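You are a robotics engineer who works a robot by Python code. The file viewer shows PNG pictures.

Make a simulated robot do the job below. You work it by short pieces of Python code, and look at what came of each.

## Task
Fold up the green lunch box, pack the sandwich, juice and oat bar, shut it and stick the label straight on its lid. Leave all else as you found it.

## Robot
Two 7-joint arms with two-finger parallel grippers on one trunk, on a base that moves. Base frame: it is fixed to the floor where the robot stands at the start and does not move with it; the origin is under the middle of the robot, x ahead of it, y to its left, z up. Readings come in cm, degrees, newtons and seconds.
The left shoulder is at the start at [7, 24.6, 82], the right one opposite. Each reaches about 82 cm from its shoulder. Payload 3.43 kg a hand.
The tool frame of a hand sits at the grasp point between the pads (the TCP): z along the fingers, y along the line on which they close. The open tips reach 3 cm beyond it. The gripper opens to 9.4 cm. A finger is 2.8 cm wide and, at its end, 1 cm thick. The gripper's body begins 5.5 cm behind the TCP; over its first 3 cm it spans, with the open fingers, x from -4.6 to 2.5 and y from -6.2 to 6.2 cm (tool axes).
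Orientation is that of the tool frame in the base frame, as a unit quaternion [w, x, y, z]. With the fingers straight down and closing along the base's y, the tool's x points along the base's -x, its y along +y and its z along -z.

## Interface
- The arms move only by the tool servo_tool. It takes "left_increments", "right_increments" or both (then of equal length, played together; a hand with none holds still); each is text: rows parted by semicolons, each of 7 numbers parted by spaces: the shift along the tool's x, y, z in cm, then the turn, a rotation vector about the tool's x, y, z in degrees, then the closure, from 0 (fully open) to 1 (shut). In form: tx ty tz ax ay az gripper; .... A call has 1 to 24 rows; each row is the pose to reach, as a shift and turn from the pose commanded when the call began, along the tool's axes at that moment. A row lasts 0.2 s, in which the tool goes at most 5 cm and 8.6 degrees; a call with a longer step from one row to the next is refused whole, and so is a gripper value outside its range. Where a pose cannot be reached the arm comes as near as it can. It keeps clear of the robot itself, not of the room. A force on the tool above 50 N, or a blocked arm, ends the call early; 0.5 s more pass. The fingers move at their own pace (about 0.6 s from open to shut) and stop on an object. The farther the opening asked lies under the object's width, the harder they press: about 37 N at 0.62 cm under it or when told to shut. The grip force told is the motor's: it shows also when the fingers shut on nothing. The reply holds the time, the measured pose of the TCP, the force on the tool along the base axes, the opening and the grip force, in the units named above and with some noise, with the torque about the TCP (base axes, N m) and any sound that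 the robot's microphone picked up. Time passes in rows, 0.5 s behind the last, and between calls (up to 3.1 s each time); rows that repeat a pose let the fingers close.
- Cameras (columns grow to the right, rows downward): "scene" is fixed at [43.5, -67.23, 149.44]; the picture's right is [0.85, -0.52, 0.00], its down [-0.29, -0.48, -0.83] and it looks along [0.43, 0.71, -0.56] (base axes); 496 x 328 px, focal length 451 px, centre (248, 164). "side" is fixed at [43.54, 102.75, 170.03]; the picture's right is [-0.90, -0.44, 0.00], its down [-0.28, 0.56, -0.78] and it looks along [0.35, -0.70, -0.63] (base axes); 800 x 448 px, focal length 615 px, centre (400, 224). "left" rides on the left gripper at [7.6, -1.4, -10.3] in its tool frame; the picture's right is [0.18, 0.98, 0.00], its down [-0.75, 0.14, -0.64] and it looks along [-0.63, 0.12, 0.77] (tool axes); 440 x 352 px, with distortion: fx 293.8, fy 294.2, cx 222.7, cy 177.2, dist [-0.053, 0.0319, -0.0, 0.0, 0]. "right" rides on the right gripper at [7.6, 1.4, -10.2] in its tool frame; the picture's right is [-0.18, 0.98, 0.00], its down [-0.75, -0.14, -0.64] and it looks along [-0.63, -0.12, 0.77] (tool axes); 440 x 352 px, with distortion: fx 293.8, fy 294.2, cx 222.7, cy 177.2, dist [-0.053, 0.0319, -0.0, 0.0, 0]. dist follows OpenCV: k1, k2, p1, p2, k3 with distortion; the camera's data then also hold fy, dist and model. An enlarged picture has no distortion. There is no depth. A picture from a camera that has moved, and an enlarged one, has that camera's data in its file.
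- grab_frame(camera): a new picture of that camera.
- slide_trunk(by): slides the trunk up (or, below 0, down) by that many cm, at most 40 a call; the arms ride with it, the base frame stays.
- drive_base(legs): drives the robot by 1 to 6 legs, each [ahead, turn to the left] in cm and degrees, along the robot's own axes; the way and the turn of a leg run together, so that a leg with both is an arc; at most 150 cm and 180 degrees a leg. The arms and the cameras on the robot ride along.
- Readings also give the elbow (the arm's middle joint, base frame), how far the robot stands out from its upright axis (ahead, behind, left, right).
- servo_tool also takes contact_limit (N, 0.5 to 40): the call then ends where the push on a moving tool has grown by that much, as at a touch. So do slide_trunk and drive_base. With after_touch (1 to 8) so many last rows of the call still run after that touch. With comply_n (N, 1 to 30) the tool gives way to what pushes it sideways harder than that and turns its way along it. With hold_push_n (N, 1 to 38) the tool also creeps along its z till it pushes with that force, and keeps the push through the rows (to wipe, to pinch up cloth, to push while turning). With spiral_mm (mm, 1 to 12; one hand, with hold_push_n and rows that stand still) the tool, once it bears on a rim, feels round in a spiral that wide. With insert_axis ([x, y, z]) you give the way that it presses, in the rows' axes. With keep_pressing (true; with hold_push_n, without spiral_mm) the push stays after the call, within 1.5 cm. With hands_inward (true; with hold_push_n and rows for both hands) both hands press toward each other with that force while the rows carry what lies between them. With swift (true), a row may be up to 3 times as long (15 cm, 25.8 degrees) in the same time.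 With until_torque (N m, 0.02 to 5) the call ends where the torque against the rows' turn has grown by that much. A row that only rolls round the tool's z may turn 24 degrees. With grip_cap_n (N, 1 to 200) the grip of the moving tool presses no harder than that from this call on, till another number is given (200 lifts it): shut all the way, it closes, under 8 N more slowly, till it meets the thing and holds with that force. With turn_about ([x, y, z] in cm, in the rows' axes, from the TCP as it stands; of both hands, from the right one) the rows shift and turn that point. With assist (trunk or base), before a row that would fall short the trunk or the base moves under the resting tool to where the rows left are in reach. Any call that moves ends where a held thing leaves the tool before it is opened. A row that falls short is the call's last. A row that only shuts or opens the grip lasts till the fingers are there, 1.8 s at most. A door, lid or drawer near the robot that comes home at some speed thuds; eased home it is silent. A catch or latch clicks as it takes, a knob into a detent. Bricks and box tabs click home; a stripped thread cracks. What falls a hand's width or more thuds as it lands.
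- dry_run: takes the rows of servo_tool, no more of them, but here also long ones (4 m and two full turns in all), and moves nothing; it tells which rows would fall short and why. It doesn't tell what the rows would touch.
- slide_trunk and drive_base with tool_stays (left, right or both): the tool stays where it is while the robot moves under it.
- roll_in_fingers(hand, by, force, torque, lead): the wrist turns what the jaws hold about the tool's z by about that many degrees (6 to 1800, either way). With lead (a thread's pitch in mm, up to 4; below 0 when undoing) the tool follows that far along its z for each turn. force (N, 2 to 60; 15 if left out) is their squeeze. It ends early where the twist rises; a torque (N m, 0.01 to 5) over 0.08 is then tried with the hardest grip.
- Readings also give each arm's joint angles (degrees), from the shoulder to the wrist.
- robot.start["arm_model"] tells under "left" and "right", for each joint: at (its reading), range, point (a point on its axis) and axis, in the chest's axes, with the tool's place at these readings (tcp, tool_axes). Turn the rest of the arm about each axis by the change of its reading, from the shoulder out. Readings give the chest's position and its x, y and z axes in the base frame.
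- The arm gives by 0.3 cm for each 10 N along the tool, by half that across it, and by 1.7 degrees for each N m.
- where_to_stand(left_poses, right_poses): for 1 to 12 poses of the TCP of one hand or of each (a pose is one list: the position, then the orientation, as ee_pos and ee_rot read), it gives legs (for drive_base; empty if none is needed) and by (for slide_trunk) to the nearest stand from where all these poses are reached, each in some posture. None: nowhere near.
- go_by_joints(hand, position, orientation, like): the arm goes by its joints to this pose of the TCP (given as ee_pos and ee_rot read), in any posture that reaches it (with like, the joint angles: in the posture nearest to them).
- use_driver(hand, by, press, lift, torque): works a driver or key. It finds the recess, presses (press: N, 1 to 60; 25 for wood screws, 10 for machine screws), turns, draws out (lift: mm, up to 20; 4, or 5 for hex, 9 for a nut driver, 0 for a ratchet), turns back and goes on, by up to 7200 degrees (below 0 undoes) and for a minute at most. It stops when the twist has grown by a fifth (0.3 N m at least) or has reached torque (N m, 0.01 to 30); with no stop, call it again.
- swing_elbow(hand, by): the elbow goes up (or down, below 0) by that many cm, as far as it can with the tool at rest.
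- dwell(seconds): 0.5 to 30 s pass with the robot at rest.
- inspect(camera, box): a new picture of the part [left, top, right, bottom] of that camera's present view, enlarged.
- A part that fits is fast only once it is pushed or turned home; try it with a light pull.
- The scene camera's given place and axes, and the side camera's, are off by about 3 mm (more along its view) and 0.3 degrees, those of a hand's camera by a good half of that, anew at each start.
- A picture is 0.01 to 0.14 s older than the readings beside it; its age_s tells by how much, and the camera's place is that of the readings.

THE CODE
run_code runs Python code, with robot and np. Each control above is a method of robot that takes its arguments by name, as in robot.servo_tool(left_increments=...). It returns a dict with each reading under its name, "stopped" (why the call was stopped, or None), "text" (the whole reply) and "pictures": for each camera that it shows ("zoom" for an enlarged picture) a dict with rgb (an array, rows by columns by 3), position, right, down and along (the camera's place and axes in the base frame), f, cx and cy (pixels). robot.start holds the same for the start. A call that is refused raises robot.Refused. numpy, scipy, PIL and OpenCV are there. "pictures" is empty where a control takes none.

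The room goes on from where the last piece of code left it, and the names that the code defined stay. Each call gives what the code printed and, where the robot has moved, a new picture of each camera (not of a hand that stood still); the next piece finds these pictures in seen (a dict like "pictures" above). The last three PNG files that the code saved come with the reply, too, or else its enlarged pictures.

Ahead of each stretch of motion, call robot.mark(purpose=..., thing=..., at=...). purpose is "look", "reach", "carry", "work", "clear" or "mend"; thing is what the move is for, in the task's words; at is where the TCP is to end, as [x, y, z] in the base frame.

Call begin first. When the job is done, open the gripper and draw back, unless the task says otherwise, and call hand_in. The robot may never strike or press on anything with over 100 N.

Request:
begin()

```text
The code runs in /workdir/runs/start0.
time: 0.0
left_ee_pos: [43.74, 21.87, 100.88]
left_ee_rot: [0.0, 0.0, 1.0, -0.001]
left_force: [-0.1, -0.5, 0.0]
left_moment: [-0.01, 0.0, -0.03]
left_opening: 9.4
left_finger_force: 0.0
left_joint angles: [169.6, 21.8, 32.9, 76.4, 24.0, -132.8, 73.6]
left_elbow: [14.32, 34.17, 108.81]
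right_ee_pos: [35.03, -7.08, 97.53]
right_ee_rot: [0.0, -0.001, 1.0, 0.0]
right_force: [-0.5, -0.4, -0.5]
right_moment: [-0.01, 0.01, 0.04]
right_opening: 9.41
right_finger_force: 0.1
right_joint angles: [169.6, 19.4, 54.1, 91.5, 21.4, -120.8, 92.5]
right_elbow: [13.76, -32.0, 109.31]
trunk travel left (down, up): [-40.0, 44.0]
robot x, y, heading: [0.06, 0.14, -0.2]
stands out: [49.1, 27.2, 41.6, 39.6]
chest position: [0.05, 0.05, 82.0]
chest axes: [[1.0, 0.0, -0.0001], [0.0, 1.0, 0.0], [0.0001, 0.0, 1.0]]
at 0 s; pictures: scene, right, left, side
```

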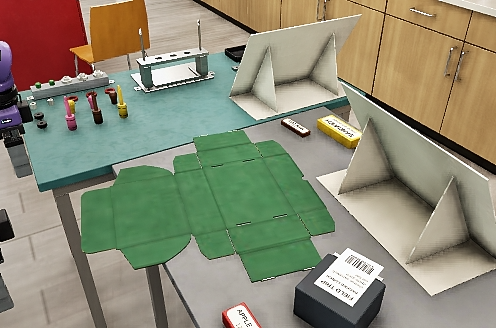

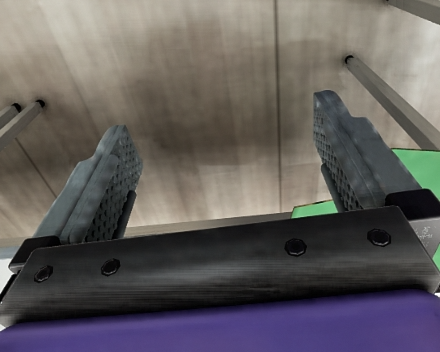

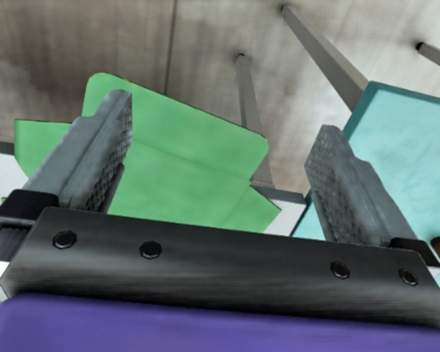

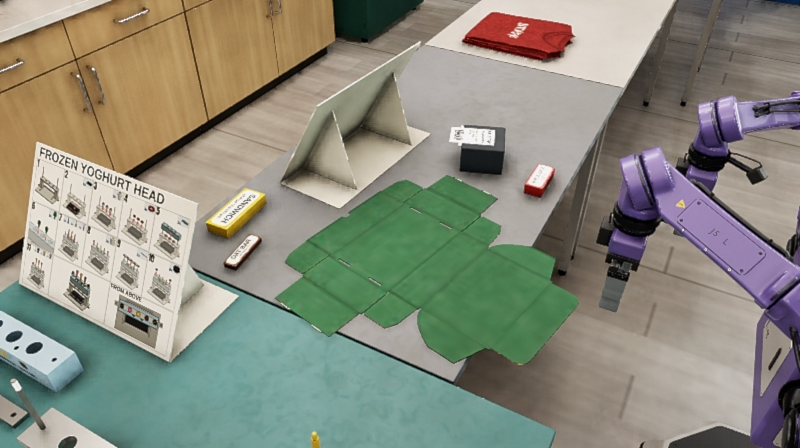

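```python
print(robot.start.keys())
print(robot.start['text'])
from PIL import Image
def save(p,name,scale=1):
    im=Image.fromarray(p['rgb'] if isinstance(p,dict) else p)
    if scale!=1: im=im.resize((int(im.width*scale),int(im.height*scale)),Image.LANCZOS)
    im.save(name)
r=robot.inspect(camera='side',box=[260,160,600,380]); z1=r['pictures']['zoom']; print({k:v for k,v in z1.items() if k!='rgb'}, z1['rgb'].shape); save(z1,'a.png')
r=robot.inspect(camera='scene',box=[70,110,350,300]); z2=r['pictures']['zoom']; save(z2,'b.png');print(z2['rgb'].shape)
print(r['text'])
print(robot.start['arm_model'])
```

```text
dict_keys(['stopped', 'text', 'time', 'left_ee_pos', 'left_ee_rot', 'left_force', 'left_moment', 'left_opening', 'left_finger_force', 'left_joint angles', 'left_elbow', 'right_ee_pos', 'right_ee_rot', 'right_force', 'right_moment', 'right_opening', 'right_finger_force', 'right_joint angles', 'right_elbow', 'trunk travel left (down, up)', 'robot x, y, heading', 'stands out', 'chest position', 'chest axes', 'pictures', 'arm_model'])
time: 0.0
left_ee_pos: [43.74, 21.87, 100.88]
left_ee_rot: [0.0, 0.0, 1.0, -0.001]
left_force: [-0.1, -0.5, 0.0]
left_moment: [-0.01, 0.0, -0.03]
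left_opening: 9.4
left_finger_force: 0.0
left_joint angles: [169.6, 21.8, 32.9, 76.4, 24.0, -132.8, 73.6]
left_elbow: [14.32, 34.17, 108.81]
right_ee_pos: [35.03, -7.08, 97.53]
right_ee_rot: [0.0, -0.001, 1.0, 0.0]
right_force: [-0.5, -0.4, -0.5]
right_moment: [-0.01, 0.01, 0.04]
right_opening: 9.41
right_finger_force: 0.1
right_joint angles: [169.6, 19.4, 54.1, 91.5, 21.4, -120.8, 92.5]
right_elbow: [13.76, -32.0, 109.31]
trunk travel left (down, up): [-40.0, 44.0]
robot x, y, heading: [0.06, 0.14, -0.2]
stands out: [49.1, 27.2, 41.6, 39.6]
chest position: [0.05, 0.05, 82.0]
chest axes: [[1.0, 0.0, -0.0001], [0.0, 1.0, 0.0], [0.0001, 0.0, 1.0]]
{'position': array([ 43.54, 102.75, 170.03]), 'right': array([-0.8956, -0.4449,  0.    ]), 'down': array([-0.2794,  0.5624, -0.7783]), 'along': array([ 0.3463, -0.697 , -0.6279]), 'f': 1253.2, 'cx': 338.9, 'cy': 130.3, 'age_s': 0.093} (448, 800, 3)
(328, 496, 3)
1.73 times; it has an f, cx and cy of its own
{'left': {'at': [169.6, 21.83, 32.92, 76.44, 23.98, -132.76, 73.56], 'range': [[-66.0, 170.0], [-23.0, 147.0], [-147.0, 147.0], [2.0, 144.0], [-164.0, 164.0], [-164.0, 164.0], [-172.0, 172.0]], 'point': [[6.99, 17.7, 0.01], [6.99, 24.62, 0.01], [8.45, 27.85, 7.94], [14.4, 33.9, 26.59], [23.67, 31.0, 31.97], [43.63, 21.83, 37.88], [43.63, 21.83, 32.38]], 'axis': [[0.0, -1.0, 0.0], [-0.9836, 0.0, 0.1804], [-0.1675, -0.3719, -0.913], [0.4783, 0.7792, -0.4051], [-0.8773, 0.4033, -0.2601], [-0.831, -0.2459, 0.4989], [-0.0014, -0.0002, 1.0]], 'slides': [False, False, False, False, False, False, False], 'tcp': [43.65, 21.83, 18.88], 'tool_axes': [[-1.0, -0.0008, -0.0014], [-0.0008, 1.0, 0.0002], [0.0014, 0.0002, -1.0]]}, 'right': {'at': [169.6, 19.4, 54.06, 91.48, 21.42, -120.82, 92.48], 'range': [[-66.0, 170.0], [-23.0, 147.0], [-147.0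, 147.0], [2.0, 144.0], [-164.0, 164.0], [-164.0, 164.0], [-172.0, 172.0]], 'point': [[6.99, -17.71, 0.01], [6.99, -24.63, 0.01], [8.47, -27.52, 8.06], [13.78, -31.98, 27.34], [20.98, -24.65, 31.54], [35.11, -7.09, 34.6], [35.11, -7.09, 29.1]], 'axis': [[0.0, -1.0, 0.0], [0.9836, 0.0, -0.1804], [0.1702, -0.3322, 0.9277], [-0.7612, 0.5536, 0.3379], [0.6212, 0.772, 0.1345], [0.8654, 0.0386, -0.4997], [0.0006, 0.0002, -1.0]], 'slides': [False, False, False, False, False, False, False], 'tcp': [35.12, -7.09, 15.6], 'tool_axes': [[-1.0, -0.0012, -0.0006], [-0.0012, 1.0, 0.0002], [0.0006, 0.0002, -1.0]]}}
at 0 s; pictures: a.png, b.png
```

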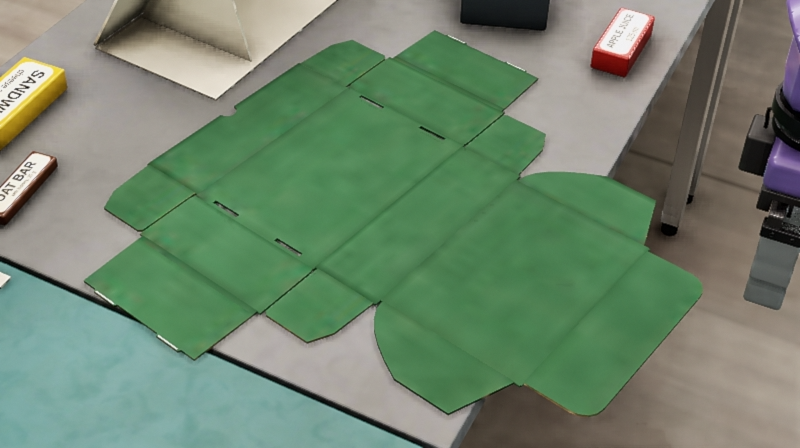

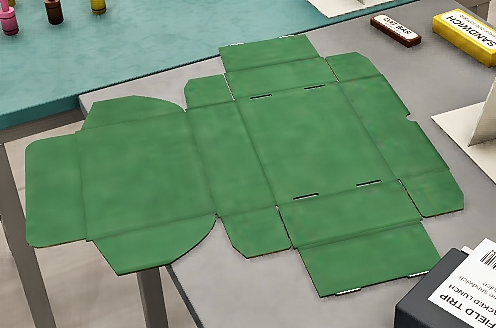

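```python
def zoom(cam,box,name=None,scale=1):
    z=robot.inspect(camera=cam,box=box)['pictures']['zoom']
    if name: save(z,name,scale)
    return z
za=zoom('side',[420,100,580,210],'a.png')
zb=zoom('scene',[210,230,400,328],'b.png',2)
zc=zoom('side',[180,170,340,290],'c.png')
```

```text
at 0 s; pictures: a.png, b.png, c.png
```

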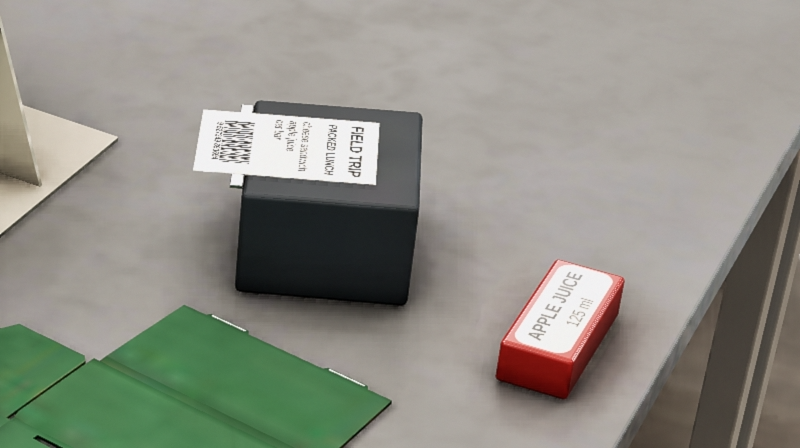

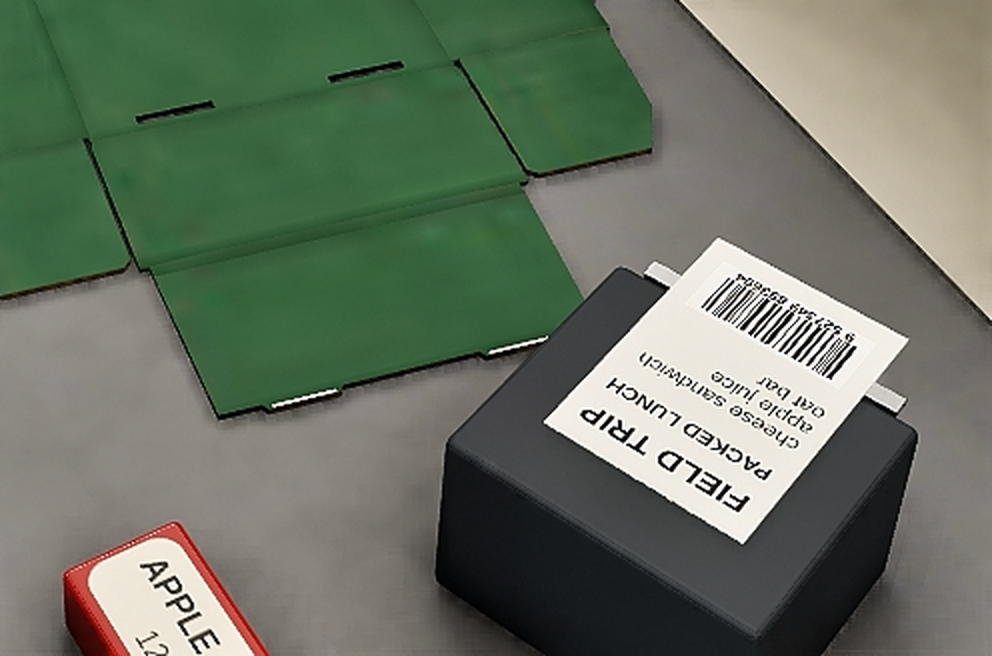

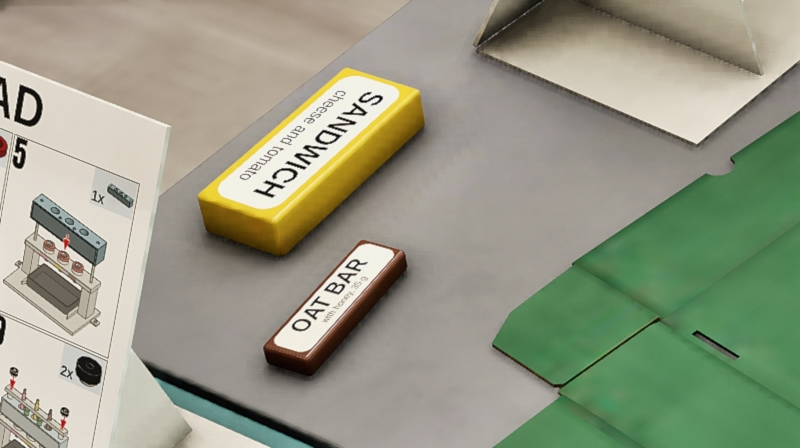

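```python
import cv2
S=robot.start['pictures']
for k,p in S.items(): print(k,{a:b for a,b in p.items() if a!='rgb'})
def ray(p,u,v):
    if 'dist' in p and p['dist'] is not None:
        K=np.array([[p['f'],0,p['cx']],[0,p.get('fy',p['f']),p['cy']],[0,0,1]])
        x,y=cv2.undistortPoints(np.array([[[u,v]]],float),K,np.array(p['dist']))[0,0]
    else:
        x=(u-p['cx'])/p['f']; y=(v-p['cy'])/p['f']
    d=np.array(p['along'])+x*np.array(p['right'])+y*np.array(p['down'])
    return np.array(p['position'],float),d/np.linalg.norm(d)
def onz(p,u,v,z):
    o,d=ray(p,u,v); return o+d*(z-o[2])/d[2]
def tri(*obs):
    A=np.zeros((3,3));b=np.zeros(3);rs=[]
    for p,u,v in obs:
        o,d=ray(p,u,v);M=np.eye(3)-np.outer(d,d);A+=M;b+=M@o;rs.append((o,M))
    x=np.linalg.solve(A,b)
    return x,[round(float(np.linalg.norm(M@(x-o))),2) for o,M in rs]
def proj(p,X):
    X=np.atleast_2d(np.array(X,float))-np.array(p['position'])
    z=X@np.array(p['along']);x=X@np.array(p['right'])/z;y=X@np.array(p['down'])/z
    if 'dist' in p and p['dist'] is not None:
        k=p['dist'];r2=x*x+y*y;s=1+k[0]*r2+k[1]*r2*r2+k[4]*r2**3;x=x*s;y=y*s
    return np.stack([p['cx']+p['f']*x,p['cy']+p.get('fy',p['f'])*y],1)
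np.set_printoptions(precision=2,suppress=True,linewidth=160)
# z1 (side zoom), z2 (scene zoom)
pairs={'far-left inner corner':((85,282),(307,34)),'near-left inner corner':((195,359),(219,47)),'near-right inner':((538,78),(320,297)),
'slotL far':((226,208),(312,87)),'slotL near':((288,246),(261,96)),'slotR far':((371,102),(368,183)),'slotR near':((432,133),(305,196))}
for k,(a,b) in pairs.items(): print(k,tri((z1,*a),(z2,*b)))
```

```text
scene {'position': array([ 43.5 , -67.23, 149.44]), 'right': array([ 0.8533, -0.5214,  0.    ]), 'down': array([-0.2923, -0.4784, -0.8281]), 'along': array([ 0.4318,  0.7066, -0.5606]), 'f': 450.6, 'cx': 248.0, 'cy': 164.0, 'age_s': 0.105}
right {'position': array([ 27.56,  -5.68, 107.79]), 'right': array([ 0.1834,  0.983 , -0.    ]), 'down': array([ 0.7538, -0.1406,  0.6418]), 'along': array([ 0.631 , -0.1178, -0.7669]), 'f': 293.8, 'cx': 222.7, 'cy': 177.2, 'fy': 294.2, 'dist': array([-0.053 ,  0.0319, -0.    ,  0.    ,  0.    ]), 'model': 'radial', 'age_s': 0.101}
left {'position': array([ 35.95,  20.5 , 111.15]), 'right': array([-0.1835,  0.9831,  0.0017]), 'down': array([0.7531, 0.1395, 0.643 ]), 'along': array([ 0.6319,  0.1193, -0.7658]), 'f': 293.8, 'cx': 222.7, 'cy': 177.2, 'fy': 294.2, 'dist': array([-0.053 ,  0.0319, -0.    ,  0.    ,  0.    ]), 'model': 'radial', 'age_s': 0.112}
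side {'position': array([ 43.54, 102.75, 170.03]), 'right': array([-0.8956, -0.4449,  0.    ]), 'down': array([-0.2794,  0.5624, -0.7783]), 'along': array([ 0.3463, -0.697 , -0.6279]), 'f': 615.4, 'cx': 400.0, 'cy': 224.0, 'age_s': 0.093}
far-left inner corner (array([104.97,  35.93,  80.64]), [0.23, 0.23])
near-left inner corner (array([89.74, 39.8 , 80.85]), [0.07, 0.07])
near-right inner (array([ 75.78, -16.06,  80.54]), [0.16, 0.16])
slotL far (array([97.26, 20.91, 80.93]), [0.23, 0.23])
slotL near (array([88.96, 22.87, 80.85]), [0.05, 0.05])
slotR far (array([91.64, -2.73, 80.67]), [0.14, 0.14])
slotR near (array([83.01, -0.59, 80.7 ]), [0.13, 0.13])
at 0 s; pictures: none, as the robot has not moved
```

```python
from PIL import ImageDraw
def topview(p,z,x0,x1,y0,y1,s=10,O=np.zeros(3),ex=np.array([1.,0,0]),ey=np.array([0,1.,0]),grid=5,name=None):
    # image: up = +x(ex), left = +y(ey)
    H=int((x1-x0)*s);W=int((y1-y0)*s)
    xs=x1-(np.arange(H)+.5)/s; ys=y1-(np.arange(W)+.5)/s
    X=O[None,None,:]+xs[:,None,None]*ex+ys[None,:,None]*ey; X=X.copy(); X[...,2]=z
    uv=proj(p,X.reshape(-1,3)).reshape(H,W,2).astype(np.float32)
    im=Image.fromarray(cv2.remap(p['rgb'],uv[...,0]-0.5,uv[...,1]-0.5,cv2.INTER_CUBIC))
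    d=ImageDraw.Draw(im)
    if grid:
        for x in np.arange(np.ceil(x0/grid)*grid,x1,grid):
            d.text((2,(x1-x)*s-5),'%g'%x,fill=(255,255,0))
            for y in np.arange(np.ceil(y0/grid)*grid,y1,grid):
                u=(y1-y)*s;v=(x1-x)*s
                d.line([u-2,v,u+2,v],fill=(255,0,255));d.line([u,v-2,u,v+2],fill=(255,0,255))
        for y in np.arange(np.ceil(y0/grid)*grid,y1,grid): d.text(((y1-y)*s-6,2),'%g'%y,fill=(255,255,0))
    if name: im.save(name)
    return im
topview(S['side'],80.6,40,135,-55,65,s=8,name='a.png')
topview(S['scene'],80.6,40,135,-55,65,s=8,name='b.png')
```

```text
at 0 s; pictures: a.png, b.png
```

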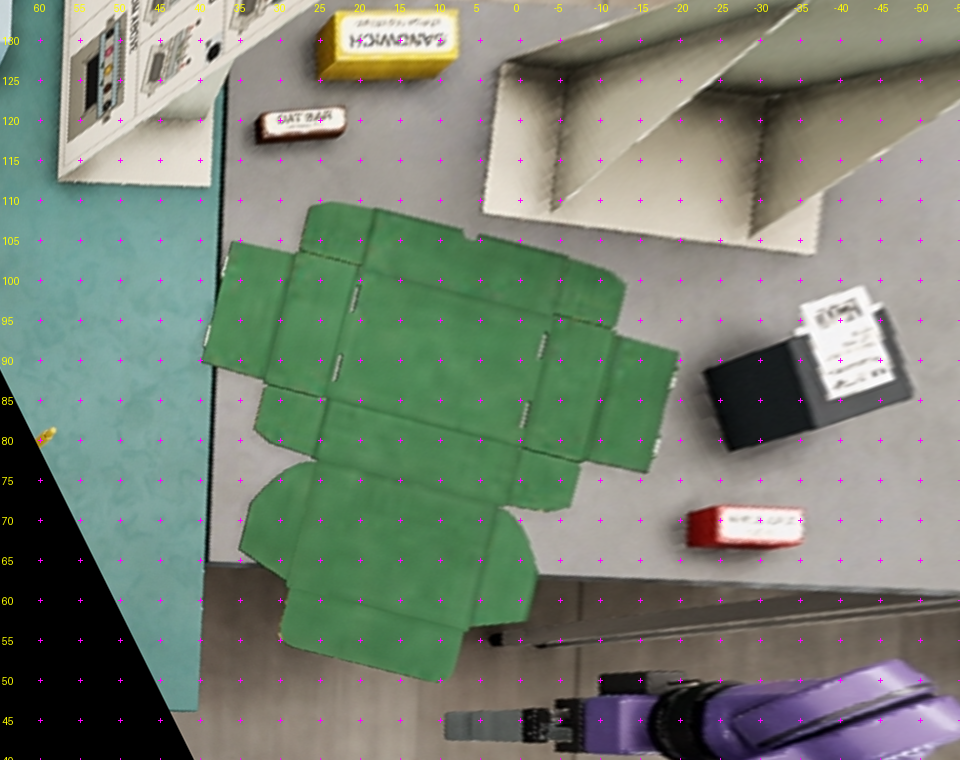

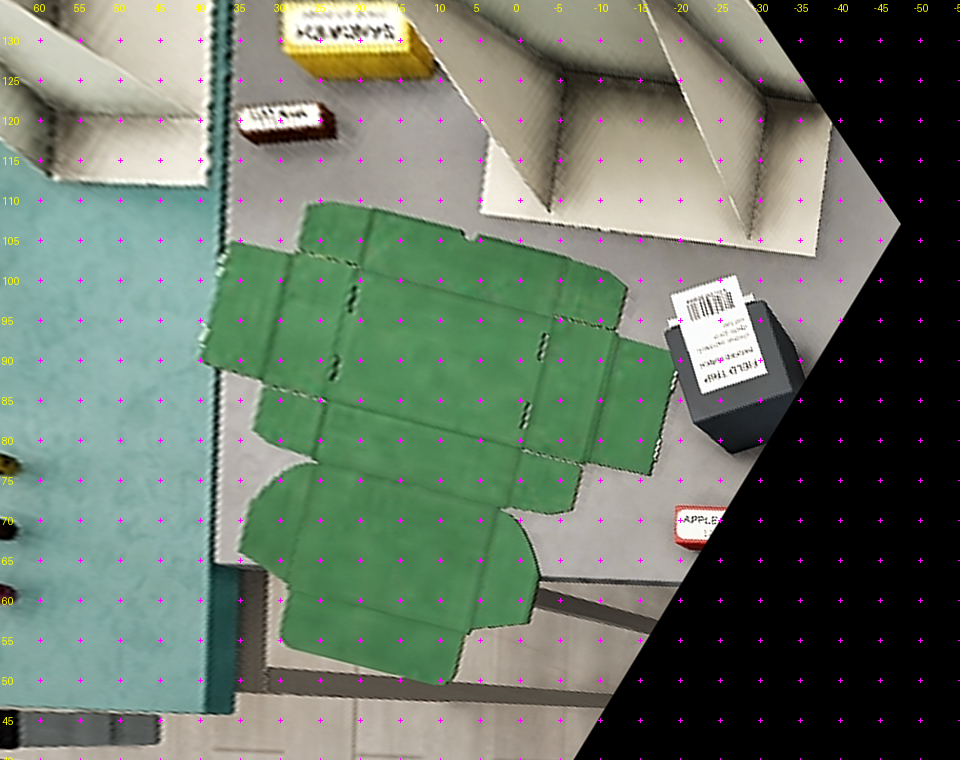

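```python
def mosaic(cam,z,x0,x1,y0,y1,s,O,ex,ey,tile=20,zoomf=5,grid=2,name=None,lab=None):
    base=robot.grab_frame(camera=cam)['pictures'][cam]
    Hh,Ww=base['rgb'].shape[:2]
    H=int((x1-x0)*s);W=int((y1-y0)*s)
    xs=x1-(np.arange(H)+.5)/s; ys=y1-(np.arange(W)+.5)/s
    X=(O[None,None,:]+xs[:,None,None]*ex+ys[None,:,None]*ey).copy(); X[...,2]=z
    uvb=proj(base,X.reshape(-1,3)).reshape(H,W,2)
    out=np.zeros((H,W,3),np.uint8)
    tw,th=Ww/zoomf,Hh/zoomf
    u0,u1=max(0,uvb[...,0].min()),min(Ww,uvb[...,0].max());v0,v1=max(0,uvb[...,1].min()),min(Hh,uvb[...,1].max())
    for a in np.arange(u0,u1,tw*0.9):
        for b in np.arange(v0,v1,th*0.9):
            a2=min(a,Ww-tw);b2=min(b,Hh-th)
            m=(uvb[...,0]>=a2)&(uvb[...,0]<a2+tw)&(uvb[...,1]>=b2)&(uvb[...,1]<b2+th)
            if not m.any(): continue
            p=zoom(cam,[int(a2),int(b2),int(a2+tw),int(b2+th)])
            uv=proj(p,X.reshape(-1,3)).reshape(H,W,2).astype(np.float32)
            h,w=p['rgb'].shape[:2]
            m=(uv[...,0]>2)&(uv[...,0]<w-2)&(uv[...,1]>2)&(uv[...,1]<h-2)
            im=cv2.remap(p['rgb'],uv[...,0]-.5,uv[...,1]-.5,cv2.INTER_LINEAR)
            out[m]=im[m]
    raw=out.copy()
    im=Image.fromarray(out);d=ImageDraw.Draw(im)
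    if grid:
        for x in np.arange(np.ceil(x0/grid)*grid,x1,grid):
            d.text((2,(x1-x)*s-5),'%g'%x,fill=(255,255,0))
            for y in np.arange(np.ceil(y0/grid)*grid,y1,grid):
                u=(y1-y)*s;v=(x1-x)*s
                d.line([u-1,v,u+1,v],fill=(255,0,255));d.line([u,v-1,u,v+1],fill=(255,0,255))
        for y in np.arange(np.ceil(y0/grid)*grid,y1,grid): d.text(((y1-y)*s-6,2),'%g'%y,fill=(255,255,0))
    if name: im.save(name)
    return raw
th=np.radians(-13.9)
BO=np.array([90.2,10.1,0]);BX=np.array([np.cos(th),np.sin(th),0]);BY=np.array([-np.sin(th),np.cos(th),0])
m1=mosaic('side',80.7,-42,20,-32,32,20,BO,BX,BY,name='a.png')
m2=mosaic('scene',80.7,-42,20,-32,32,20,BO,BX,BY,name='b.png')
```

```text
at 0 s; pictures: a.png, b.png
```

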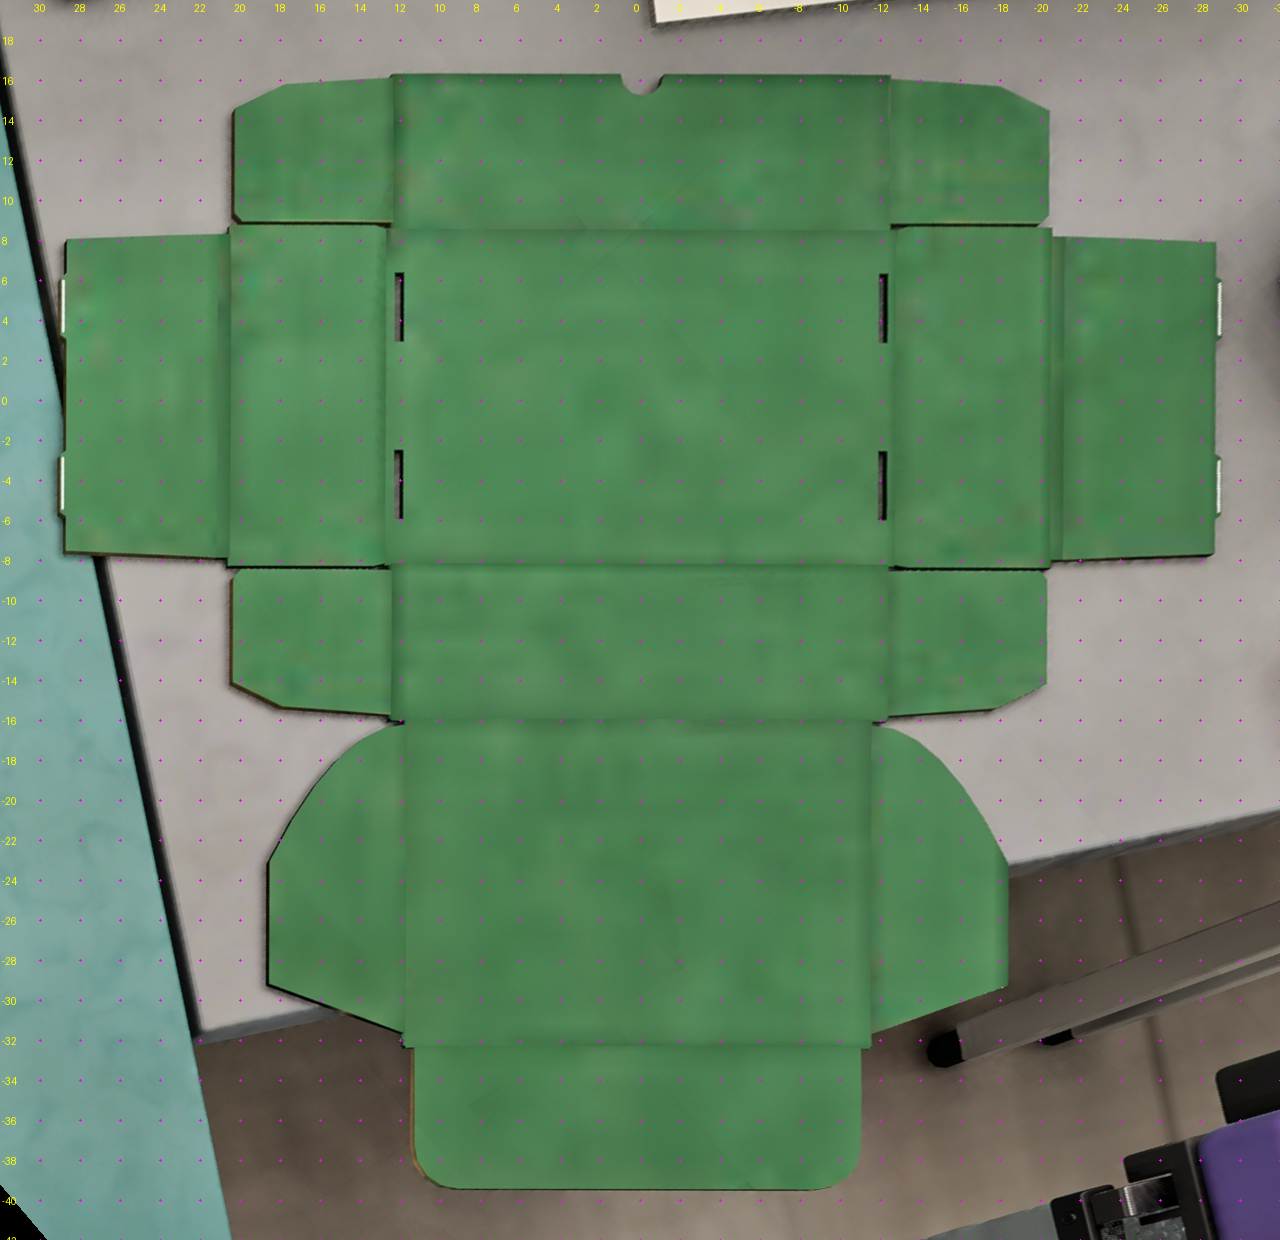

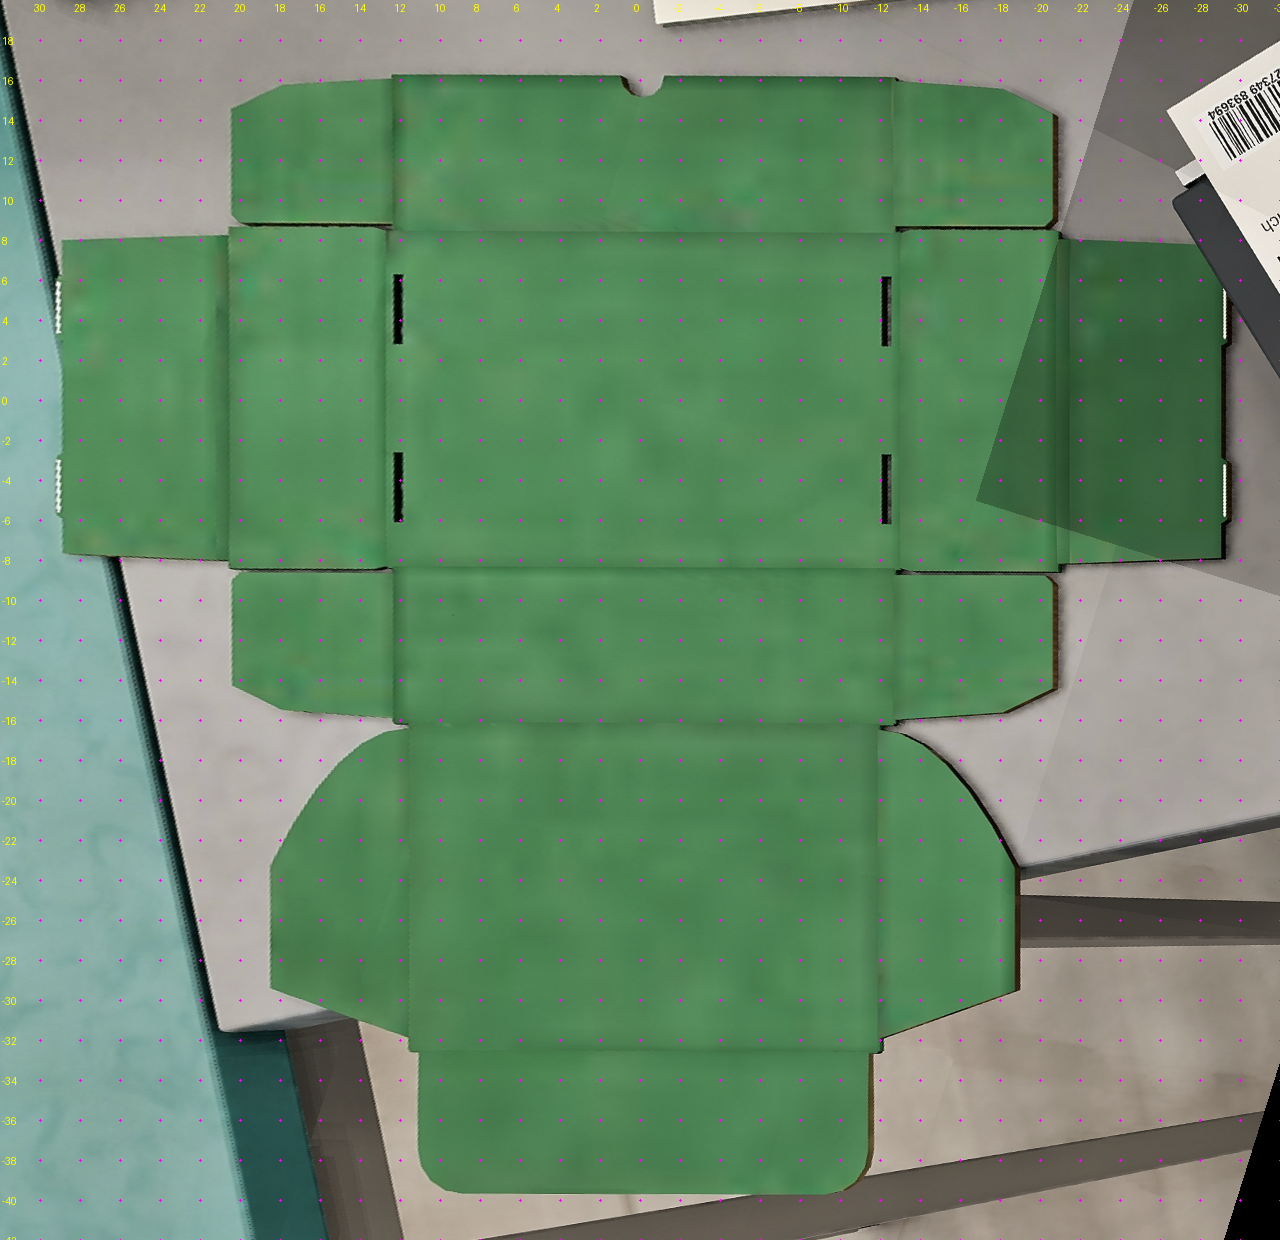

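```python
za=zoom('side',[500,60,800,448],'a.png')
zb=zoom('scene',[0,120,260,328],'b.png',2)
zc=zoom('side',[560,210,680,330],'c.png')
```

```text
at 0 s; pictures: a.png, b.png, c.png
```

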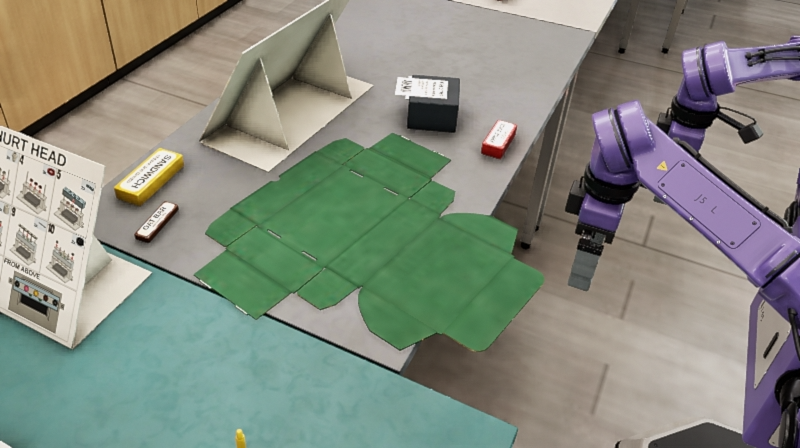

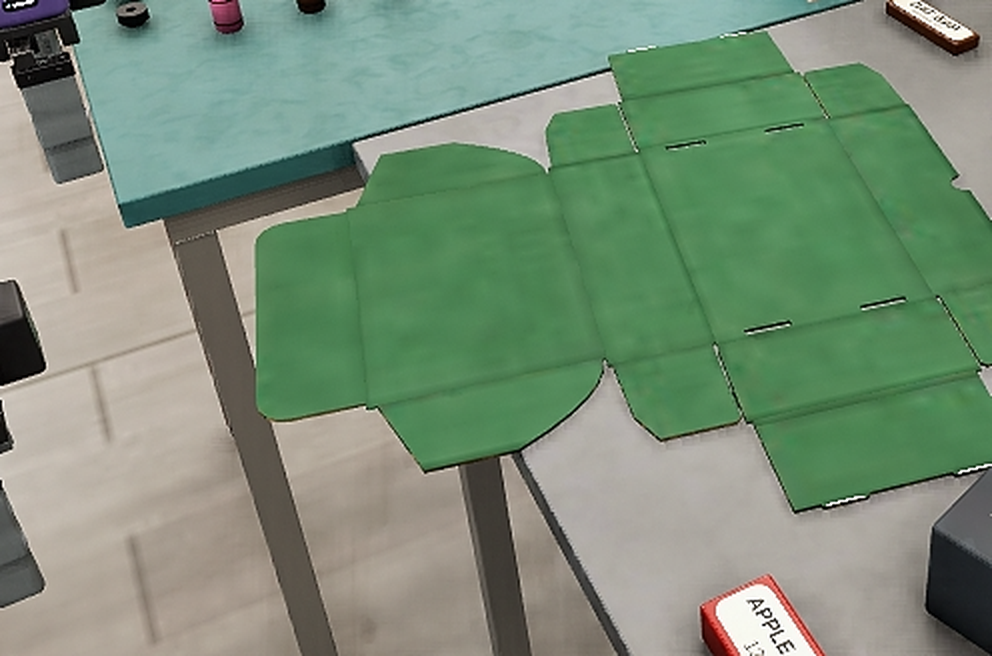

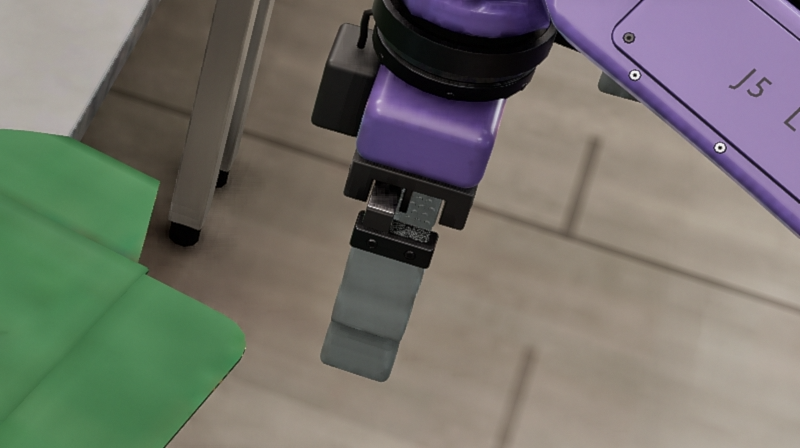

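```python
sd=S['side'];sc=S['scene'];L0=S['left'];R0=S['right']
print('teal corner',tri((sd,555,431),(sc,38,184)))
print('grey corner',tri((zoom('side',[500,60,800,448]),408,373),(zb,353/2,143/2)))
print('grey near-left leg foot',onz(L0,241,57,0),onz(R0,348,61,0))
print('teal leg foot',onz(L0,286,8,0))
print('grey right legs',onz(sd,562,273,0),onz(R0,41,104,0),onz(R0,17,108,0))
print('grey far edge',onz(sd,425,45,80.4),onz(sd,200,218,80.4),'near right corner',onz(sd,622,87,80.4))
print('robot base', [onz(sd,644,444,z) for z in (20,30)],[onz(sd,683,421,z) for z in (20,30)])
a=zoom('left',[40,70,180,210],'a.png',2)
b=zoom('right',[290,70,430,210],'b.png',2)
```

```text
teal corner (array([46.09, 40.23, 80.3 ]), [0.14, 0.14])
grey corner (array([64.18, 38.3 , 80.45]), [0.52, 0.52])
grey near-left leg foot [69.4  33.83  0.  ] [70.53 32.63  0.  ]
teal leg foot [50.72 45.14  0.  ]
grey right legs [ 65.3  -86.87   0.  ] [ 65.21 -86.98   0.  ] [ 64.91 -97.7    0.  ]
grey far edge [130.86 -93.39  80.4 ] [136.03  22.14  80.4 ] near right corner [ 60.38 -90.99  80.4 ]
robot base [array([25.55, -8.57, 20.  ]), array([26.75, -1.15, 30.  ])] [array([ 17.03, -20.68,  20.  ]), array([ 18.79, -12.45,  30.  ])]
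at 0 s; pictures: a.png, b.png
```

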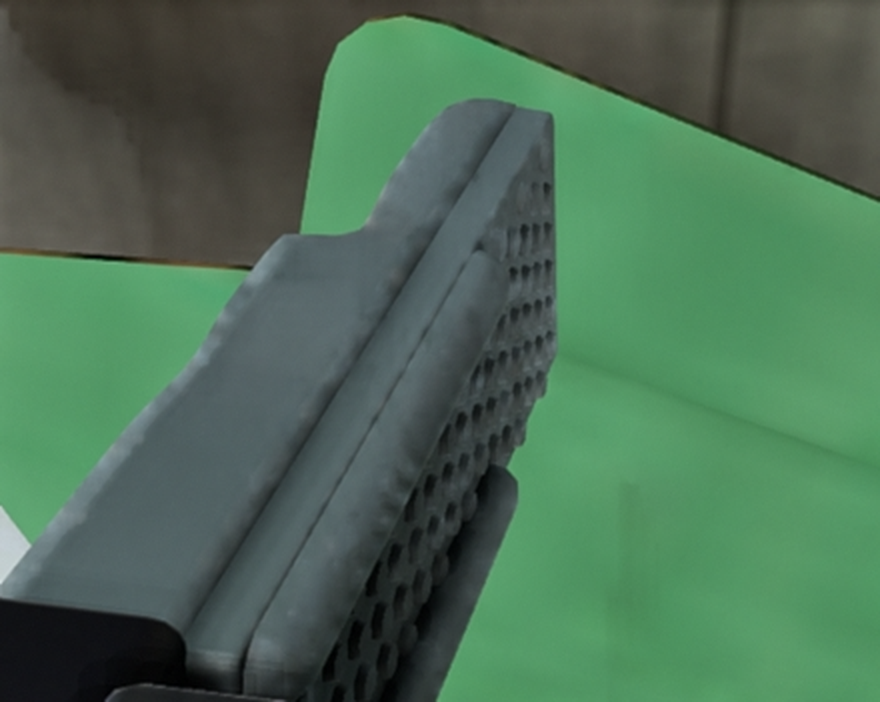

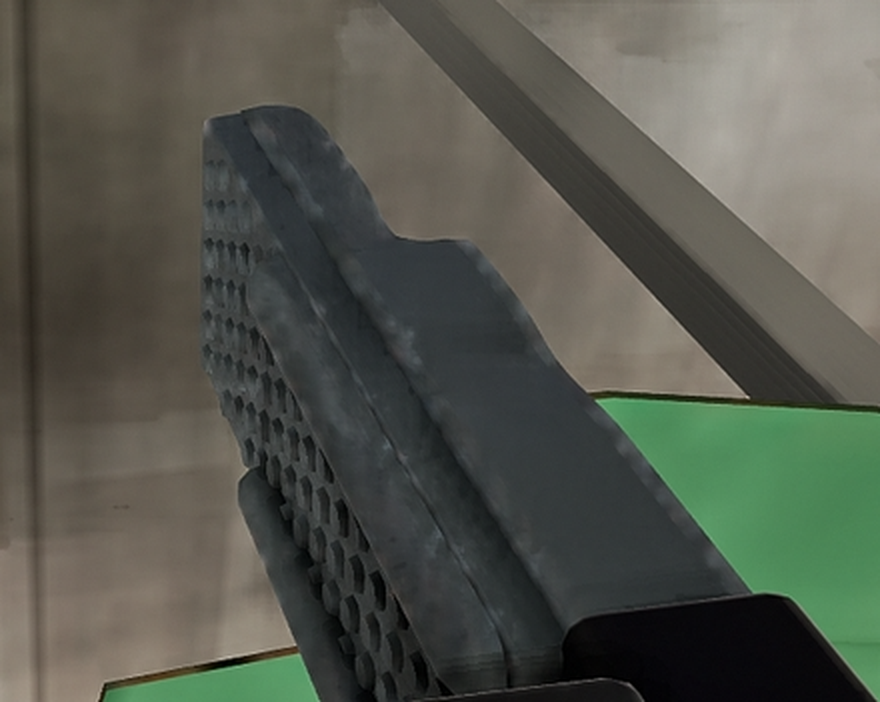

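```python
from scipy.spatial.transform import Rotation as Rot, Slerp
from scipy.optimize import least_squares
AM=robot.start['arm_model']
def q2R(q): return Rot.from_quat([q[1],q[2],q[3],q[0]]).as_matrix()
def R2q(R):
    q=Rot.from_matrix(R).as_quat(); return [float(q[3]),float(q[0]),float(q[1]),float(q[2])]
def rv(axis,deg):
    a=np.array(axis,float); return Rot.from_rotvec(a/np.linalg.norm(a)*np.radians(deg)).as_matrix()
def Rz(d): return rv([0,0,1],d)
EZ=np.array([0,0,1.])
def frame(z,x=None,y=None):
    z=np.array(z,float);z/=np.linalg.norm(z)
    if x is not None:
        x=np.array(x,float);x=x-z*(x@z);x/=np.linalg.norm(x);y=np.cross(z,x)
    else:
        y=np.array(y,float);y=y-z*(y@z);y/=np.linalg.norm(y);x=np.cross(y,z)
    return np.stack([x,y,z],1)
def fk(hand,q,chest=(np.zeros(3),np.eye(3))):
    m=AM[hand];R=np.eye(3);t=np.zeros(3);pts=[]
    for i in range(7):
        p=np.array(m['point'][i]);pts.append(R@p+t)
        Ri=rv(m['axis'][i],q[i]-m['at'][i])
        t=R@(p-Ri@p)+t;R=R@Ri
    tcp=R@np.array(m['tcp'])+t;Rt=R@np.array(m['tool_axes']).T
    c,Rc=chest
    return Rc@tcp+c,Rc@Rt,[Rc@p+c for p in pts]
def ik(hand,p,R,chest,q0,w=0.01,margin=3):
    rg=np.array(AM[hand]['range']);q0=np.clip(np.array(q0,float),rg[:,0]+margin+.01,rg[:,1]-margin-.01)
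    def f(q):
        a,b,_=fk(hand,q,chest)
        return np.r_[a-p,Rot.from_matrix(b@R.T).as_rotvec()*25,w*(q-q0)]
    s=least_squares(f,q0,bounds=(rg[:,0]+margin,rg[:,1]-margin))
    return s.x,np.linalg.norm(s.fun[:6])
def chest_of(x,y,h,z): return (np.array([x,y,z],float),Rz(h))
ST=dict(robot.start)
print(fk('left',ST['left_joint angles'],chest_of(0,0,0,82))[:2])
r=robot.dry_run(left_increments='-10 0 5 0 0 0 0; -40 0 10 0 0 0 0')
print(r['text'],r.keys())
for px in [(757,318),(750,400),(772,395),(783,335)]:
    o,d=ray(sd,*px); print(px,[ (o+d*(y-o[1])/d[1]) for y in (-8,0,8)])
```

```text
(array([ 43.65,  21.84, 100.89]), array([[-1., -0.,  0.],
       [-0.,  1.,  0.],
       [-0.,  0., -1.]]))
left hand would fall short: row 2 (row 2: the arm is stretched; short by 22.8 cm and 0.0 degrees; no clear posture reaches the last pose from here; it does with the base 20.0 cm ahead and 0.0 to the left and the trunk moved by 15.0; with assist the robot looks for a place from which the rows are in reach) dict_keys(['stopped', 'text', 'left hand would fall short', 'pictures'])
(757, 318) [array([16.03, -8.  , 74.88]), array([18.01,  0.  , 81.75]), array([20.  ,  8.  , 88.62])]
(750, 400) [array([ 9.44, -8.  , 50.68]), array([11.91,  0.  , 59.3 ]), array([14.37,  8.  , 67.92])]
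(772, 395) [array([ 6.24, -8.  , 54.56]), array([ 8.93, -0.  , 62.9 ]), array([11.63,  8.  , 71.24])]
(783, 335) [array([10.35, -8.  , 72.5 ]), array([12.74,  0.  , 79.55]), array([15.14,  8.  , 86.59])]
at 0 s; pictures: scene, side
```

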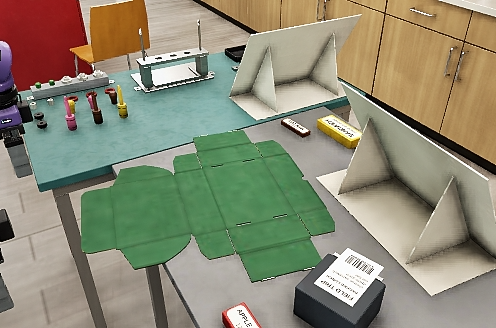

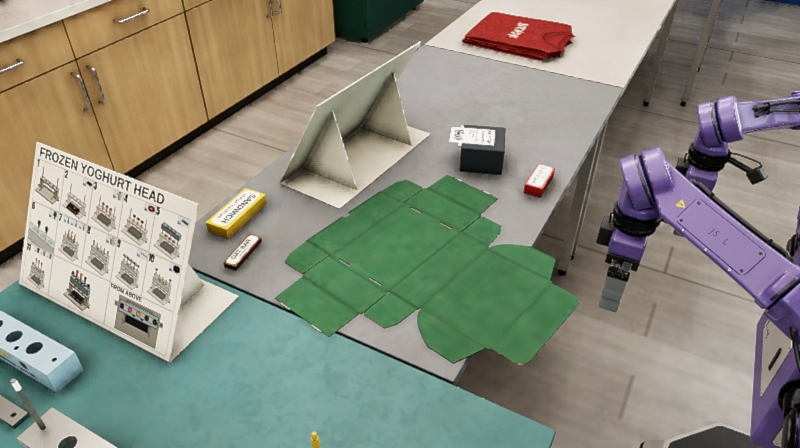

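```python
ZT=80.45   # table top (estimate)
def Bw(x,y,z=0): return BO+BX*(x+0.1)+BY*(y-0.1)+EZ*(ZT+z)
def raise_pose(a,r=29.6):
    # tuck flap pinch, turned by a about the back crease
    c=Bw(-8.4,0,0.15); Rr=rv(BY,a)
    R0_=frame(BX,x=-BY)
    return c+Rr@(-BX*r),Rr@R0_
ch=chest_of(27,7,3,110)
q=ST['left_joint angles']
for seed in [[20,30,0,110,0,0,0],[60,60,30,110,0,-40,90],[0,20,-20,120,60,-30,100]]:
    q=seed
    print('seed',seed)
    for a in [0,20,45,70,90]:
        p,R=raise_pose(a); q,e=ik('left',p,R,ch,q); print(a,p,q.round(),round(e,2),fk('left',q,ch)[2][3].round())
    for t in [-40,-80,-120,-166]:
        q,e=ik('left',np.array([78,15,p[2]]),Rz(t)@R,ch,q); print(t,q.round(),round(e,2),fk('left',q,ch)[2][3].round())
```

```text
seed [20, 30, 0, 110, 0, 0, 0]
0 [53.39 19.11 80.6 ] [  23.   56.   70.  133. -116.   99.  -14.] 0.07 [38. 55. 93.]
20 [55.12 18.68 90.72] [ 20.  44.  83. 141. -97. 106. -41.] 8.71 [39. 50. 89.]
45 [ 61.8   17.02 101.53] [ 65.  29. 125. 141. -18. 155. -88.] 5.13 [ 57.  45. 100.]
70 [ 72.29  14.43 108.41] [  78.   22.  129.  111.   -0.  161. -104.] 0.02 [ 60.  42. 106.]
90 [ 82.12  12.   110.2 ] [  96.    6.  118.   62.   10.  161. -123.] 0.04 [ 61.  34. 114.]
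-40 [  96.   17.  114.   79.   23.  157. -152.] 0.01 [ 60.  39. 114.]
-80 [ 119.   21.   83.   80.   75.  121. -169.] 0.26 [ 57.  41. 123.]
-120 [ 133.   26.   69.  102.   90.   88. -169.] 10.33 [ 53.  43. 128.]
-166 [ 161.   10.   37.  125.   90.   29. -169.] 20.2 [ 44.  36. 136.]
seed [60, 60, 30, 110, 0, -40, 90]
0 [53.39 19.11 80.6 ] [  12.   58.   82.  133. -116.   91.  -11.] 0.1 [35. 55. 93.]
20 [55.12 18.68 90.72] [  9.  45.  93. 141. -97.  97. -40.] 8.71 [35. 50. 88.]
45 [ 61.8   17.02 101.53] [ 65.  29. 125. 141. -17. 155. -87.] 5.13 [ 57.  45. 100.]
70 [ 72.29  14.43 108.41] [  79.   22.  129.  111.    0.  160. -103.] 0.02 [ 60.  42. 106.]
90 [ 82.12  12.   110.2 ] [  96.    6.  118.   62.   10.  161. -123.] 0.04 [ 61.  34. 114.]
-40 [  96.   17.  114.   79.   23.  157. -152.] 0.01 [ 60.  39. 114.]
-80 [ 119.   21.   83.   80.   75.  121. -169.] 0.26 [ 57.  41. 123.]
-120 [ 133.   26.   69.  102.   90.   88. -169.] 10.33 [ 53.  43. 128.]
-166 [ 161.   10.   37.  125.   90.   29. -169.] 20.2 [ 44.  36. 136.]
seed [0, 20, -20, 120, 60, -30, 100]
0 [53.39 19.11 80.6 ] [-51.  27. 144. 141. 103. -32. 169.] 6.94 [13. 42. 91.]
20 [55.12 18.68 90.72] [-51.  17. 138. 141. 100. -37. 167.] 8.7 [12. 38. 91.]
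45 [ 61.8   17.02 101.53] [ -12.  -20.  123.  141.  161. -117.  131.] 9.43 [29. 20. 84.]
70 [ 72.29  14.43 108.41] [  -8.  -20.  128.  141.  161. -117.  124.] 19.73 [31. 20. 84.]
90 [ 82.12  12.   110.2 ] [  14.  -20.  144.  116.  161. -117.  120.] 29.25 [42. 21. 85.]
-40 [   6.  -20.  140.  127.  161. -124.   78.] 28.01 [38. 21. 84.]
-80 [   6.  -20.  140.  127.  161. -124.   38.] 28.01 [38. 21. 84.]
-120 [   6.  -20.  140.  127.  161. -124.   -2.] 28.01 [38. 21. 84.]
-166 [   6.  -20.  140.  127.  161. -124.  -48.] 28.01 [38. 21. 84.]
at 0 s; pictures: none, as the robot has not moved
```

```python
def raise_pose(a,r=29.6,yb=0,s=1):
    c=Bw(-8.4,yb,0.15); Rr=rv(BY,a)
    return c+Rr@(-BX*r),Rr@frame(BX,x=s*BY)
for base in [(22,7,3,122),(20,7,0,122)]:
  ch=chest_of(*base)
  for s,yb in [(1,0),(1,-5),(-1,0)]:
    q=[20,40,40,110,-90,60,100*s]
    print('base',base,s,yb)
    for a in [0,20,37,55,70,90]:
        p,R=raise_pose(a,yb=yb,s=s); q,e=ik('left',p,R,ch,q); print(' ',a,q.round(),round(e,2),fk('left',q,ch)[2][3].round())
    for t in ([-60,-120,-166] if s>0 else [60,130,194]):
        q,e=ik('left',np.array([79,15,p[2]]),Rz(t)@R,ch,q); print(' ',t,q.round(),round(e,2),fk('left',q,ch)[2][3].round())
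```

```text
base (22, 7, 3, 122) 1 0
  0 [  58.   19.   29.  105. -107.  143.  169.] 0.14 [ 49.  41. 105.]
  20 [ 70.  43.  43. 138. -72. 108. 169.] 0.08 [ 47.  51. 112.]
  37 [ 80.  45.  67. 141. -21.  95. 158.] 3.39 [ 49.  51. 117.]
  55 [ 87.  46.  89. 133.  25.  94. 136.] 0.03 [ 49.  52. 121.]
  70 [ 92.  33.  95. 108.  45. 102. 116.] 0.02 [ 53.  47. 123.]
  90 [ 97.   6.  90.  54.  56. 117.  82.] 0.06 [ 57.  34. 126.]
  -60 [101.  17.  86.  70.  62. 113.  29.] 0.02 [ 56.  39. 127.]
  -120 [103.  16.  82.  70.  68. 110. -29.] 0.02 [ 55.  39. 128.]
  -166 [105.  16.  79.  70.  71. 108. -75.] 0.02 [ 55.  39. 129.]
base (22, 7, 3, 122) 1 -5
  0 [  45.   24.   46.  102. -106.  126.  169.] 0.1 [ 45.  43. 101.]
  20 [ 62.  35.  51. 135. -74. 116. 159.] 0.03 [ 48.  48. 108.]
  37 [ 69.  37.  76. 141. -30. 110. 147.] 1.57 [ 50.  48. 112.]
  55 [ 73.  34. 101. 130.  10. 111. 128.] 0.02 [ 52.  47. 115.]
  70 [ 80.  23. 107. 105.  27. 117. 111.] 0.02 [ 55.  42. 118.]
  90 [ 91.  -2. 103.  50.  38. 126.  80.] 0.06 [ 57.  30. 123.]
  -60 [ 94.  16.  97.  70.  49. 122.  25.] 0.02 [ 56.  39. 124.]
  -120 [ 98.  17.  91.  70.  56. 117. -32.] 0.02 [ 56.  39. 126.]
  -166 [100.  17.  87.  70.  62. 114. -77.] 0.02 [ 56.  39. 127.]
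base (22, 7, 3, 122) -1 0
  0 [  34.   41.   61.  105. -109.  105.    1.] 0.03 [ 39.  50. 102.]
  20 [ 49.  54.  63. 138. -74.  94. -16.] 0.03 [ 40.  55. 108.]
  37 [ 62.  48.  82. 141. -26.  97. -34.] 3.39 [ 45.  53. 112.]
  55 [ 72.  44. 103. 133.  16. 104. -54.] 0.02 [ 49.  51. 116.]
  70 [ 81.  32. 106. 108.  33. 112. -71.] 0.02 [ 53.  46. 119.]
  90 [  92.    6.  100.   54.   42.  124. -102.] 0.06 [ 57.  33. 124.]
  60 [ 85.  14. 110.  70.  28. 135. -44.] 0.03 [ 56.  38. 120.]
  130 [ 78.  11. 122.  70.   8. 147.  15.] 0.02 [ 56.  37. 117.]
  194 [ 73.   7. 131.  70. -14. 161.  64.] 0.02 [ 56.  35. 115.]
base (20, 7, 0, 122) 1 0
  0 [  60.   19.   27.  105. -105.  148.  169.] 0.16 [ 50.  40. 106.]
  20 [ 66.  49.  49. 138. -71. 103. 169.] 0.12 [ 45.  52. 112.]
  37 [ 78.  50.  70. 141. -20.  93. 157.] 3.05 [ 47.  52. 117.]
  55 [ 86.  49.  90. 132.  25.  93. 135.] 0.03 [ 48.  52. 121.]
  70 [ 92.  36.  95. 107.  45. 102. 115.] 0.02 [ 52.  46. 123.]
  90 [ 97.   8.  90.  51.  55. 117.  80.] 0.07 [ 56.  33. 126.]
  -60 [100.  19.  86.  68.  62. 114.  28.] 0.02 [ 55.  38. 127.]
  -120 [103.  19.  82.  68.  67. 111. -31.] 0.02 [ 55.  38. 128.]
  -166 [105.  19.  79.  68.  70. 109. -77.] 0.02 [ 55.  38. 129.]
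base (20, 7, 0, 122) 1 -5
  0 [  48.   24.   44.  102. -105.  130.  169.] 0.12 [ 46.  42. 102.]
  20 [ 65.  36.  50. 135. -72. 117. 162.] 0.03 [ 49.  47. 110.]
  37 [ 73.  40.  74. 141. -26. 106. 151.] 1.35 [ 50.  48. 114.]
  55 [ 78.  38.  98. 129.  15. 106. 132.] 0.02 [ 51.  47. 117.]
  70 [ 84.  27. 103. 104.  33. 112. 114.] 0.02 [ 54.  42. 120.]
  90 [ 93.   1.  99.  47.  43. 123.  80.] 0.07 [ 56.  29. 124.]
  -60 [ 96.  19.  93.  68.  53. 120.  25.] 0.02 [ 55.  38. 125.]
  -120 [ 99.  19.  88.  68.  59. 115. -33.] 0.02 [ 55.  38. 126.]
  -166 [102.  19.  84.  68.  64. 113. -78.] 0.02 [ 55.  38. 127.]
base (20, 7, 0, 122) -1 0
  0 [  34.   42.   62.  105. -108.  106.    1.] 0.03 [ 39.  49. 102.]
  20 [ 49.  56.  65. 138. -72.  93. -15.] 0.03 [ 40.  54. 109.]
  37 [ 63.  52.  83. 141. -23.  94. -33.] 3.05 [ 45.  53. 113.]
  55 [ 74.  48. 102. 132.  18. 101. -53.] 0.02 [ 48.  51. 117.]
  70 [ 83.  35. 105. 107.  35. 110. -71.] 0.02 [ 52.  46. 120.]
  90 [  93.    8.   99.   51.   44.  123. -103.] 0.06 [ 56.  33. 124.]
  60 [ 86.  17. 109.  68.  31. 133. -44.] 0.03 [ 55.  38. 121.]
  130 [ 79.  14. 120.  68.  12. 144.  16.] 0.02 [ 55.  36. 118.]
  194 [ 74.  10. 130.  68. -10. 157.  66.] 0.02 [ 55.  35. 116.]
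at 0 s; pictures: none, as the robot has not moved
```

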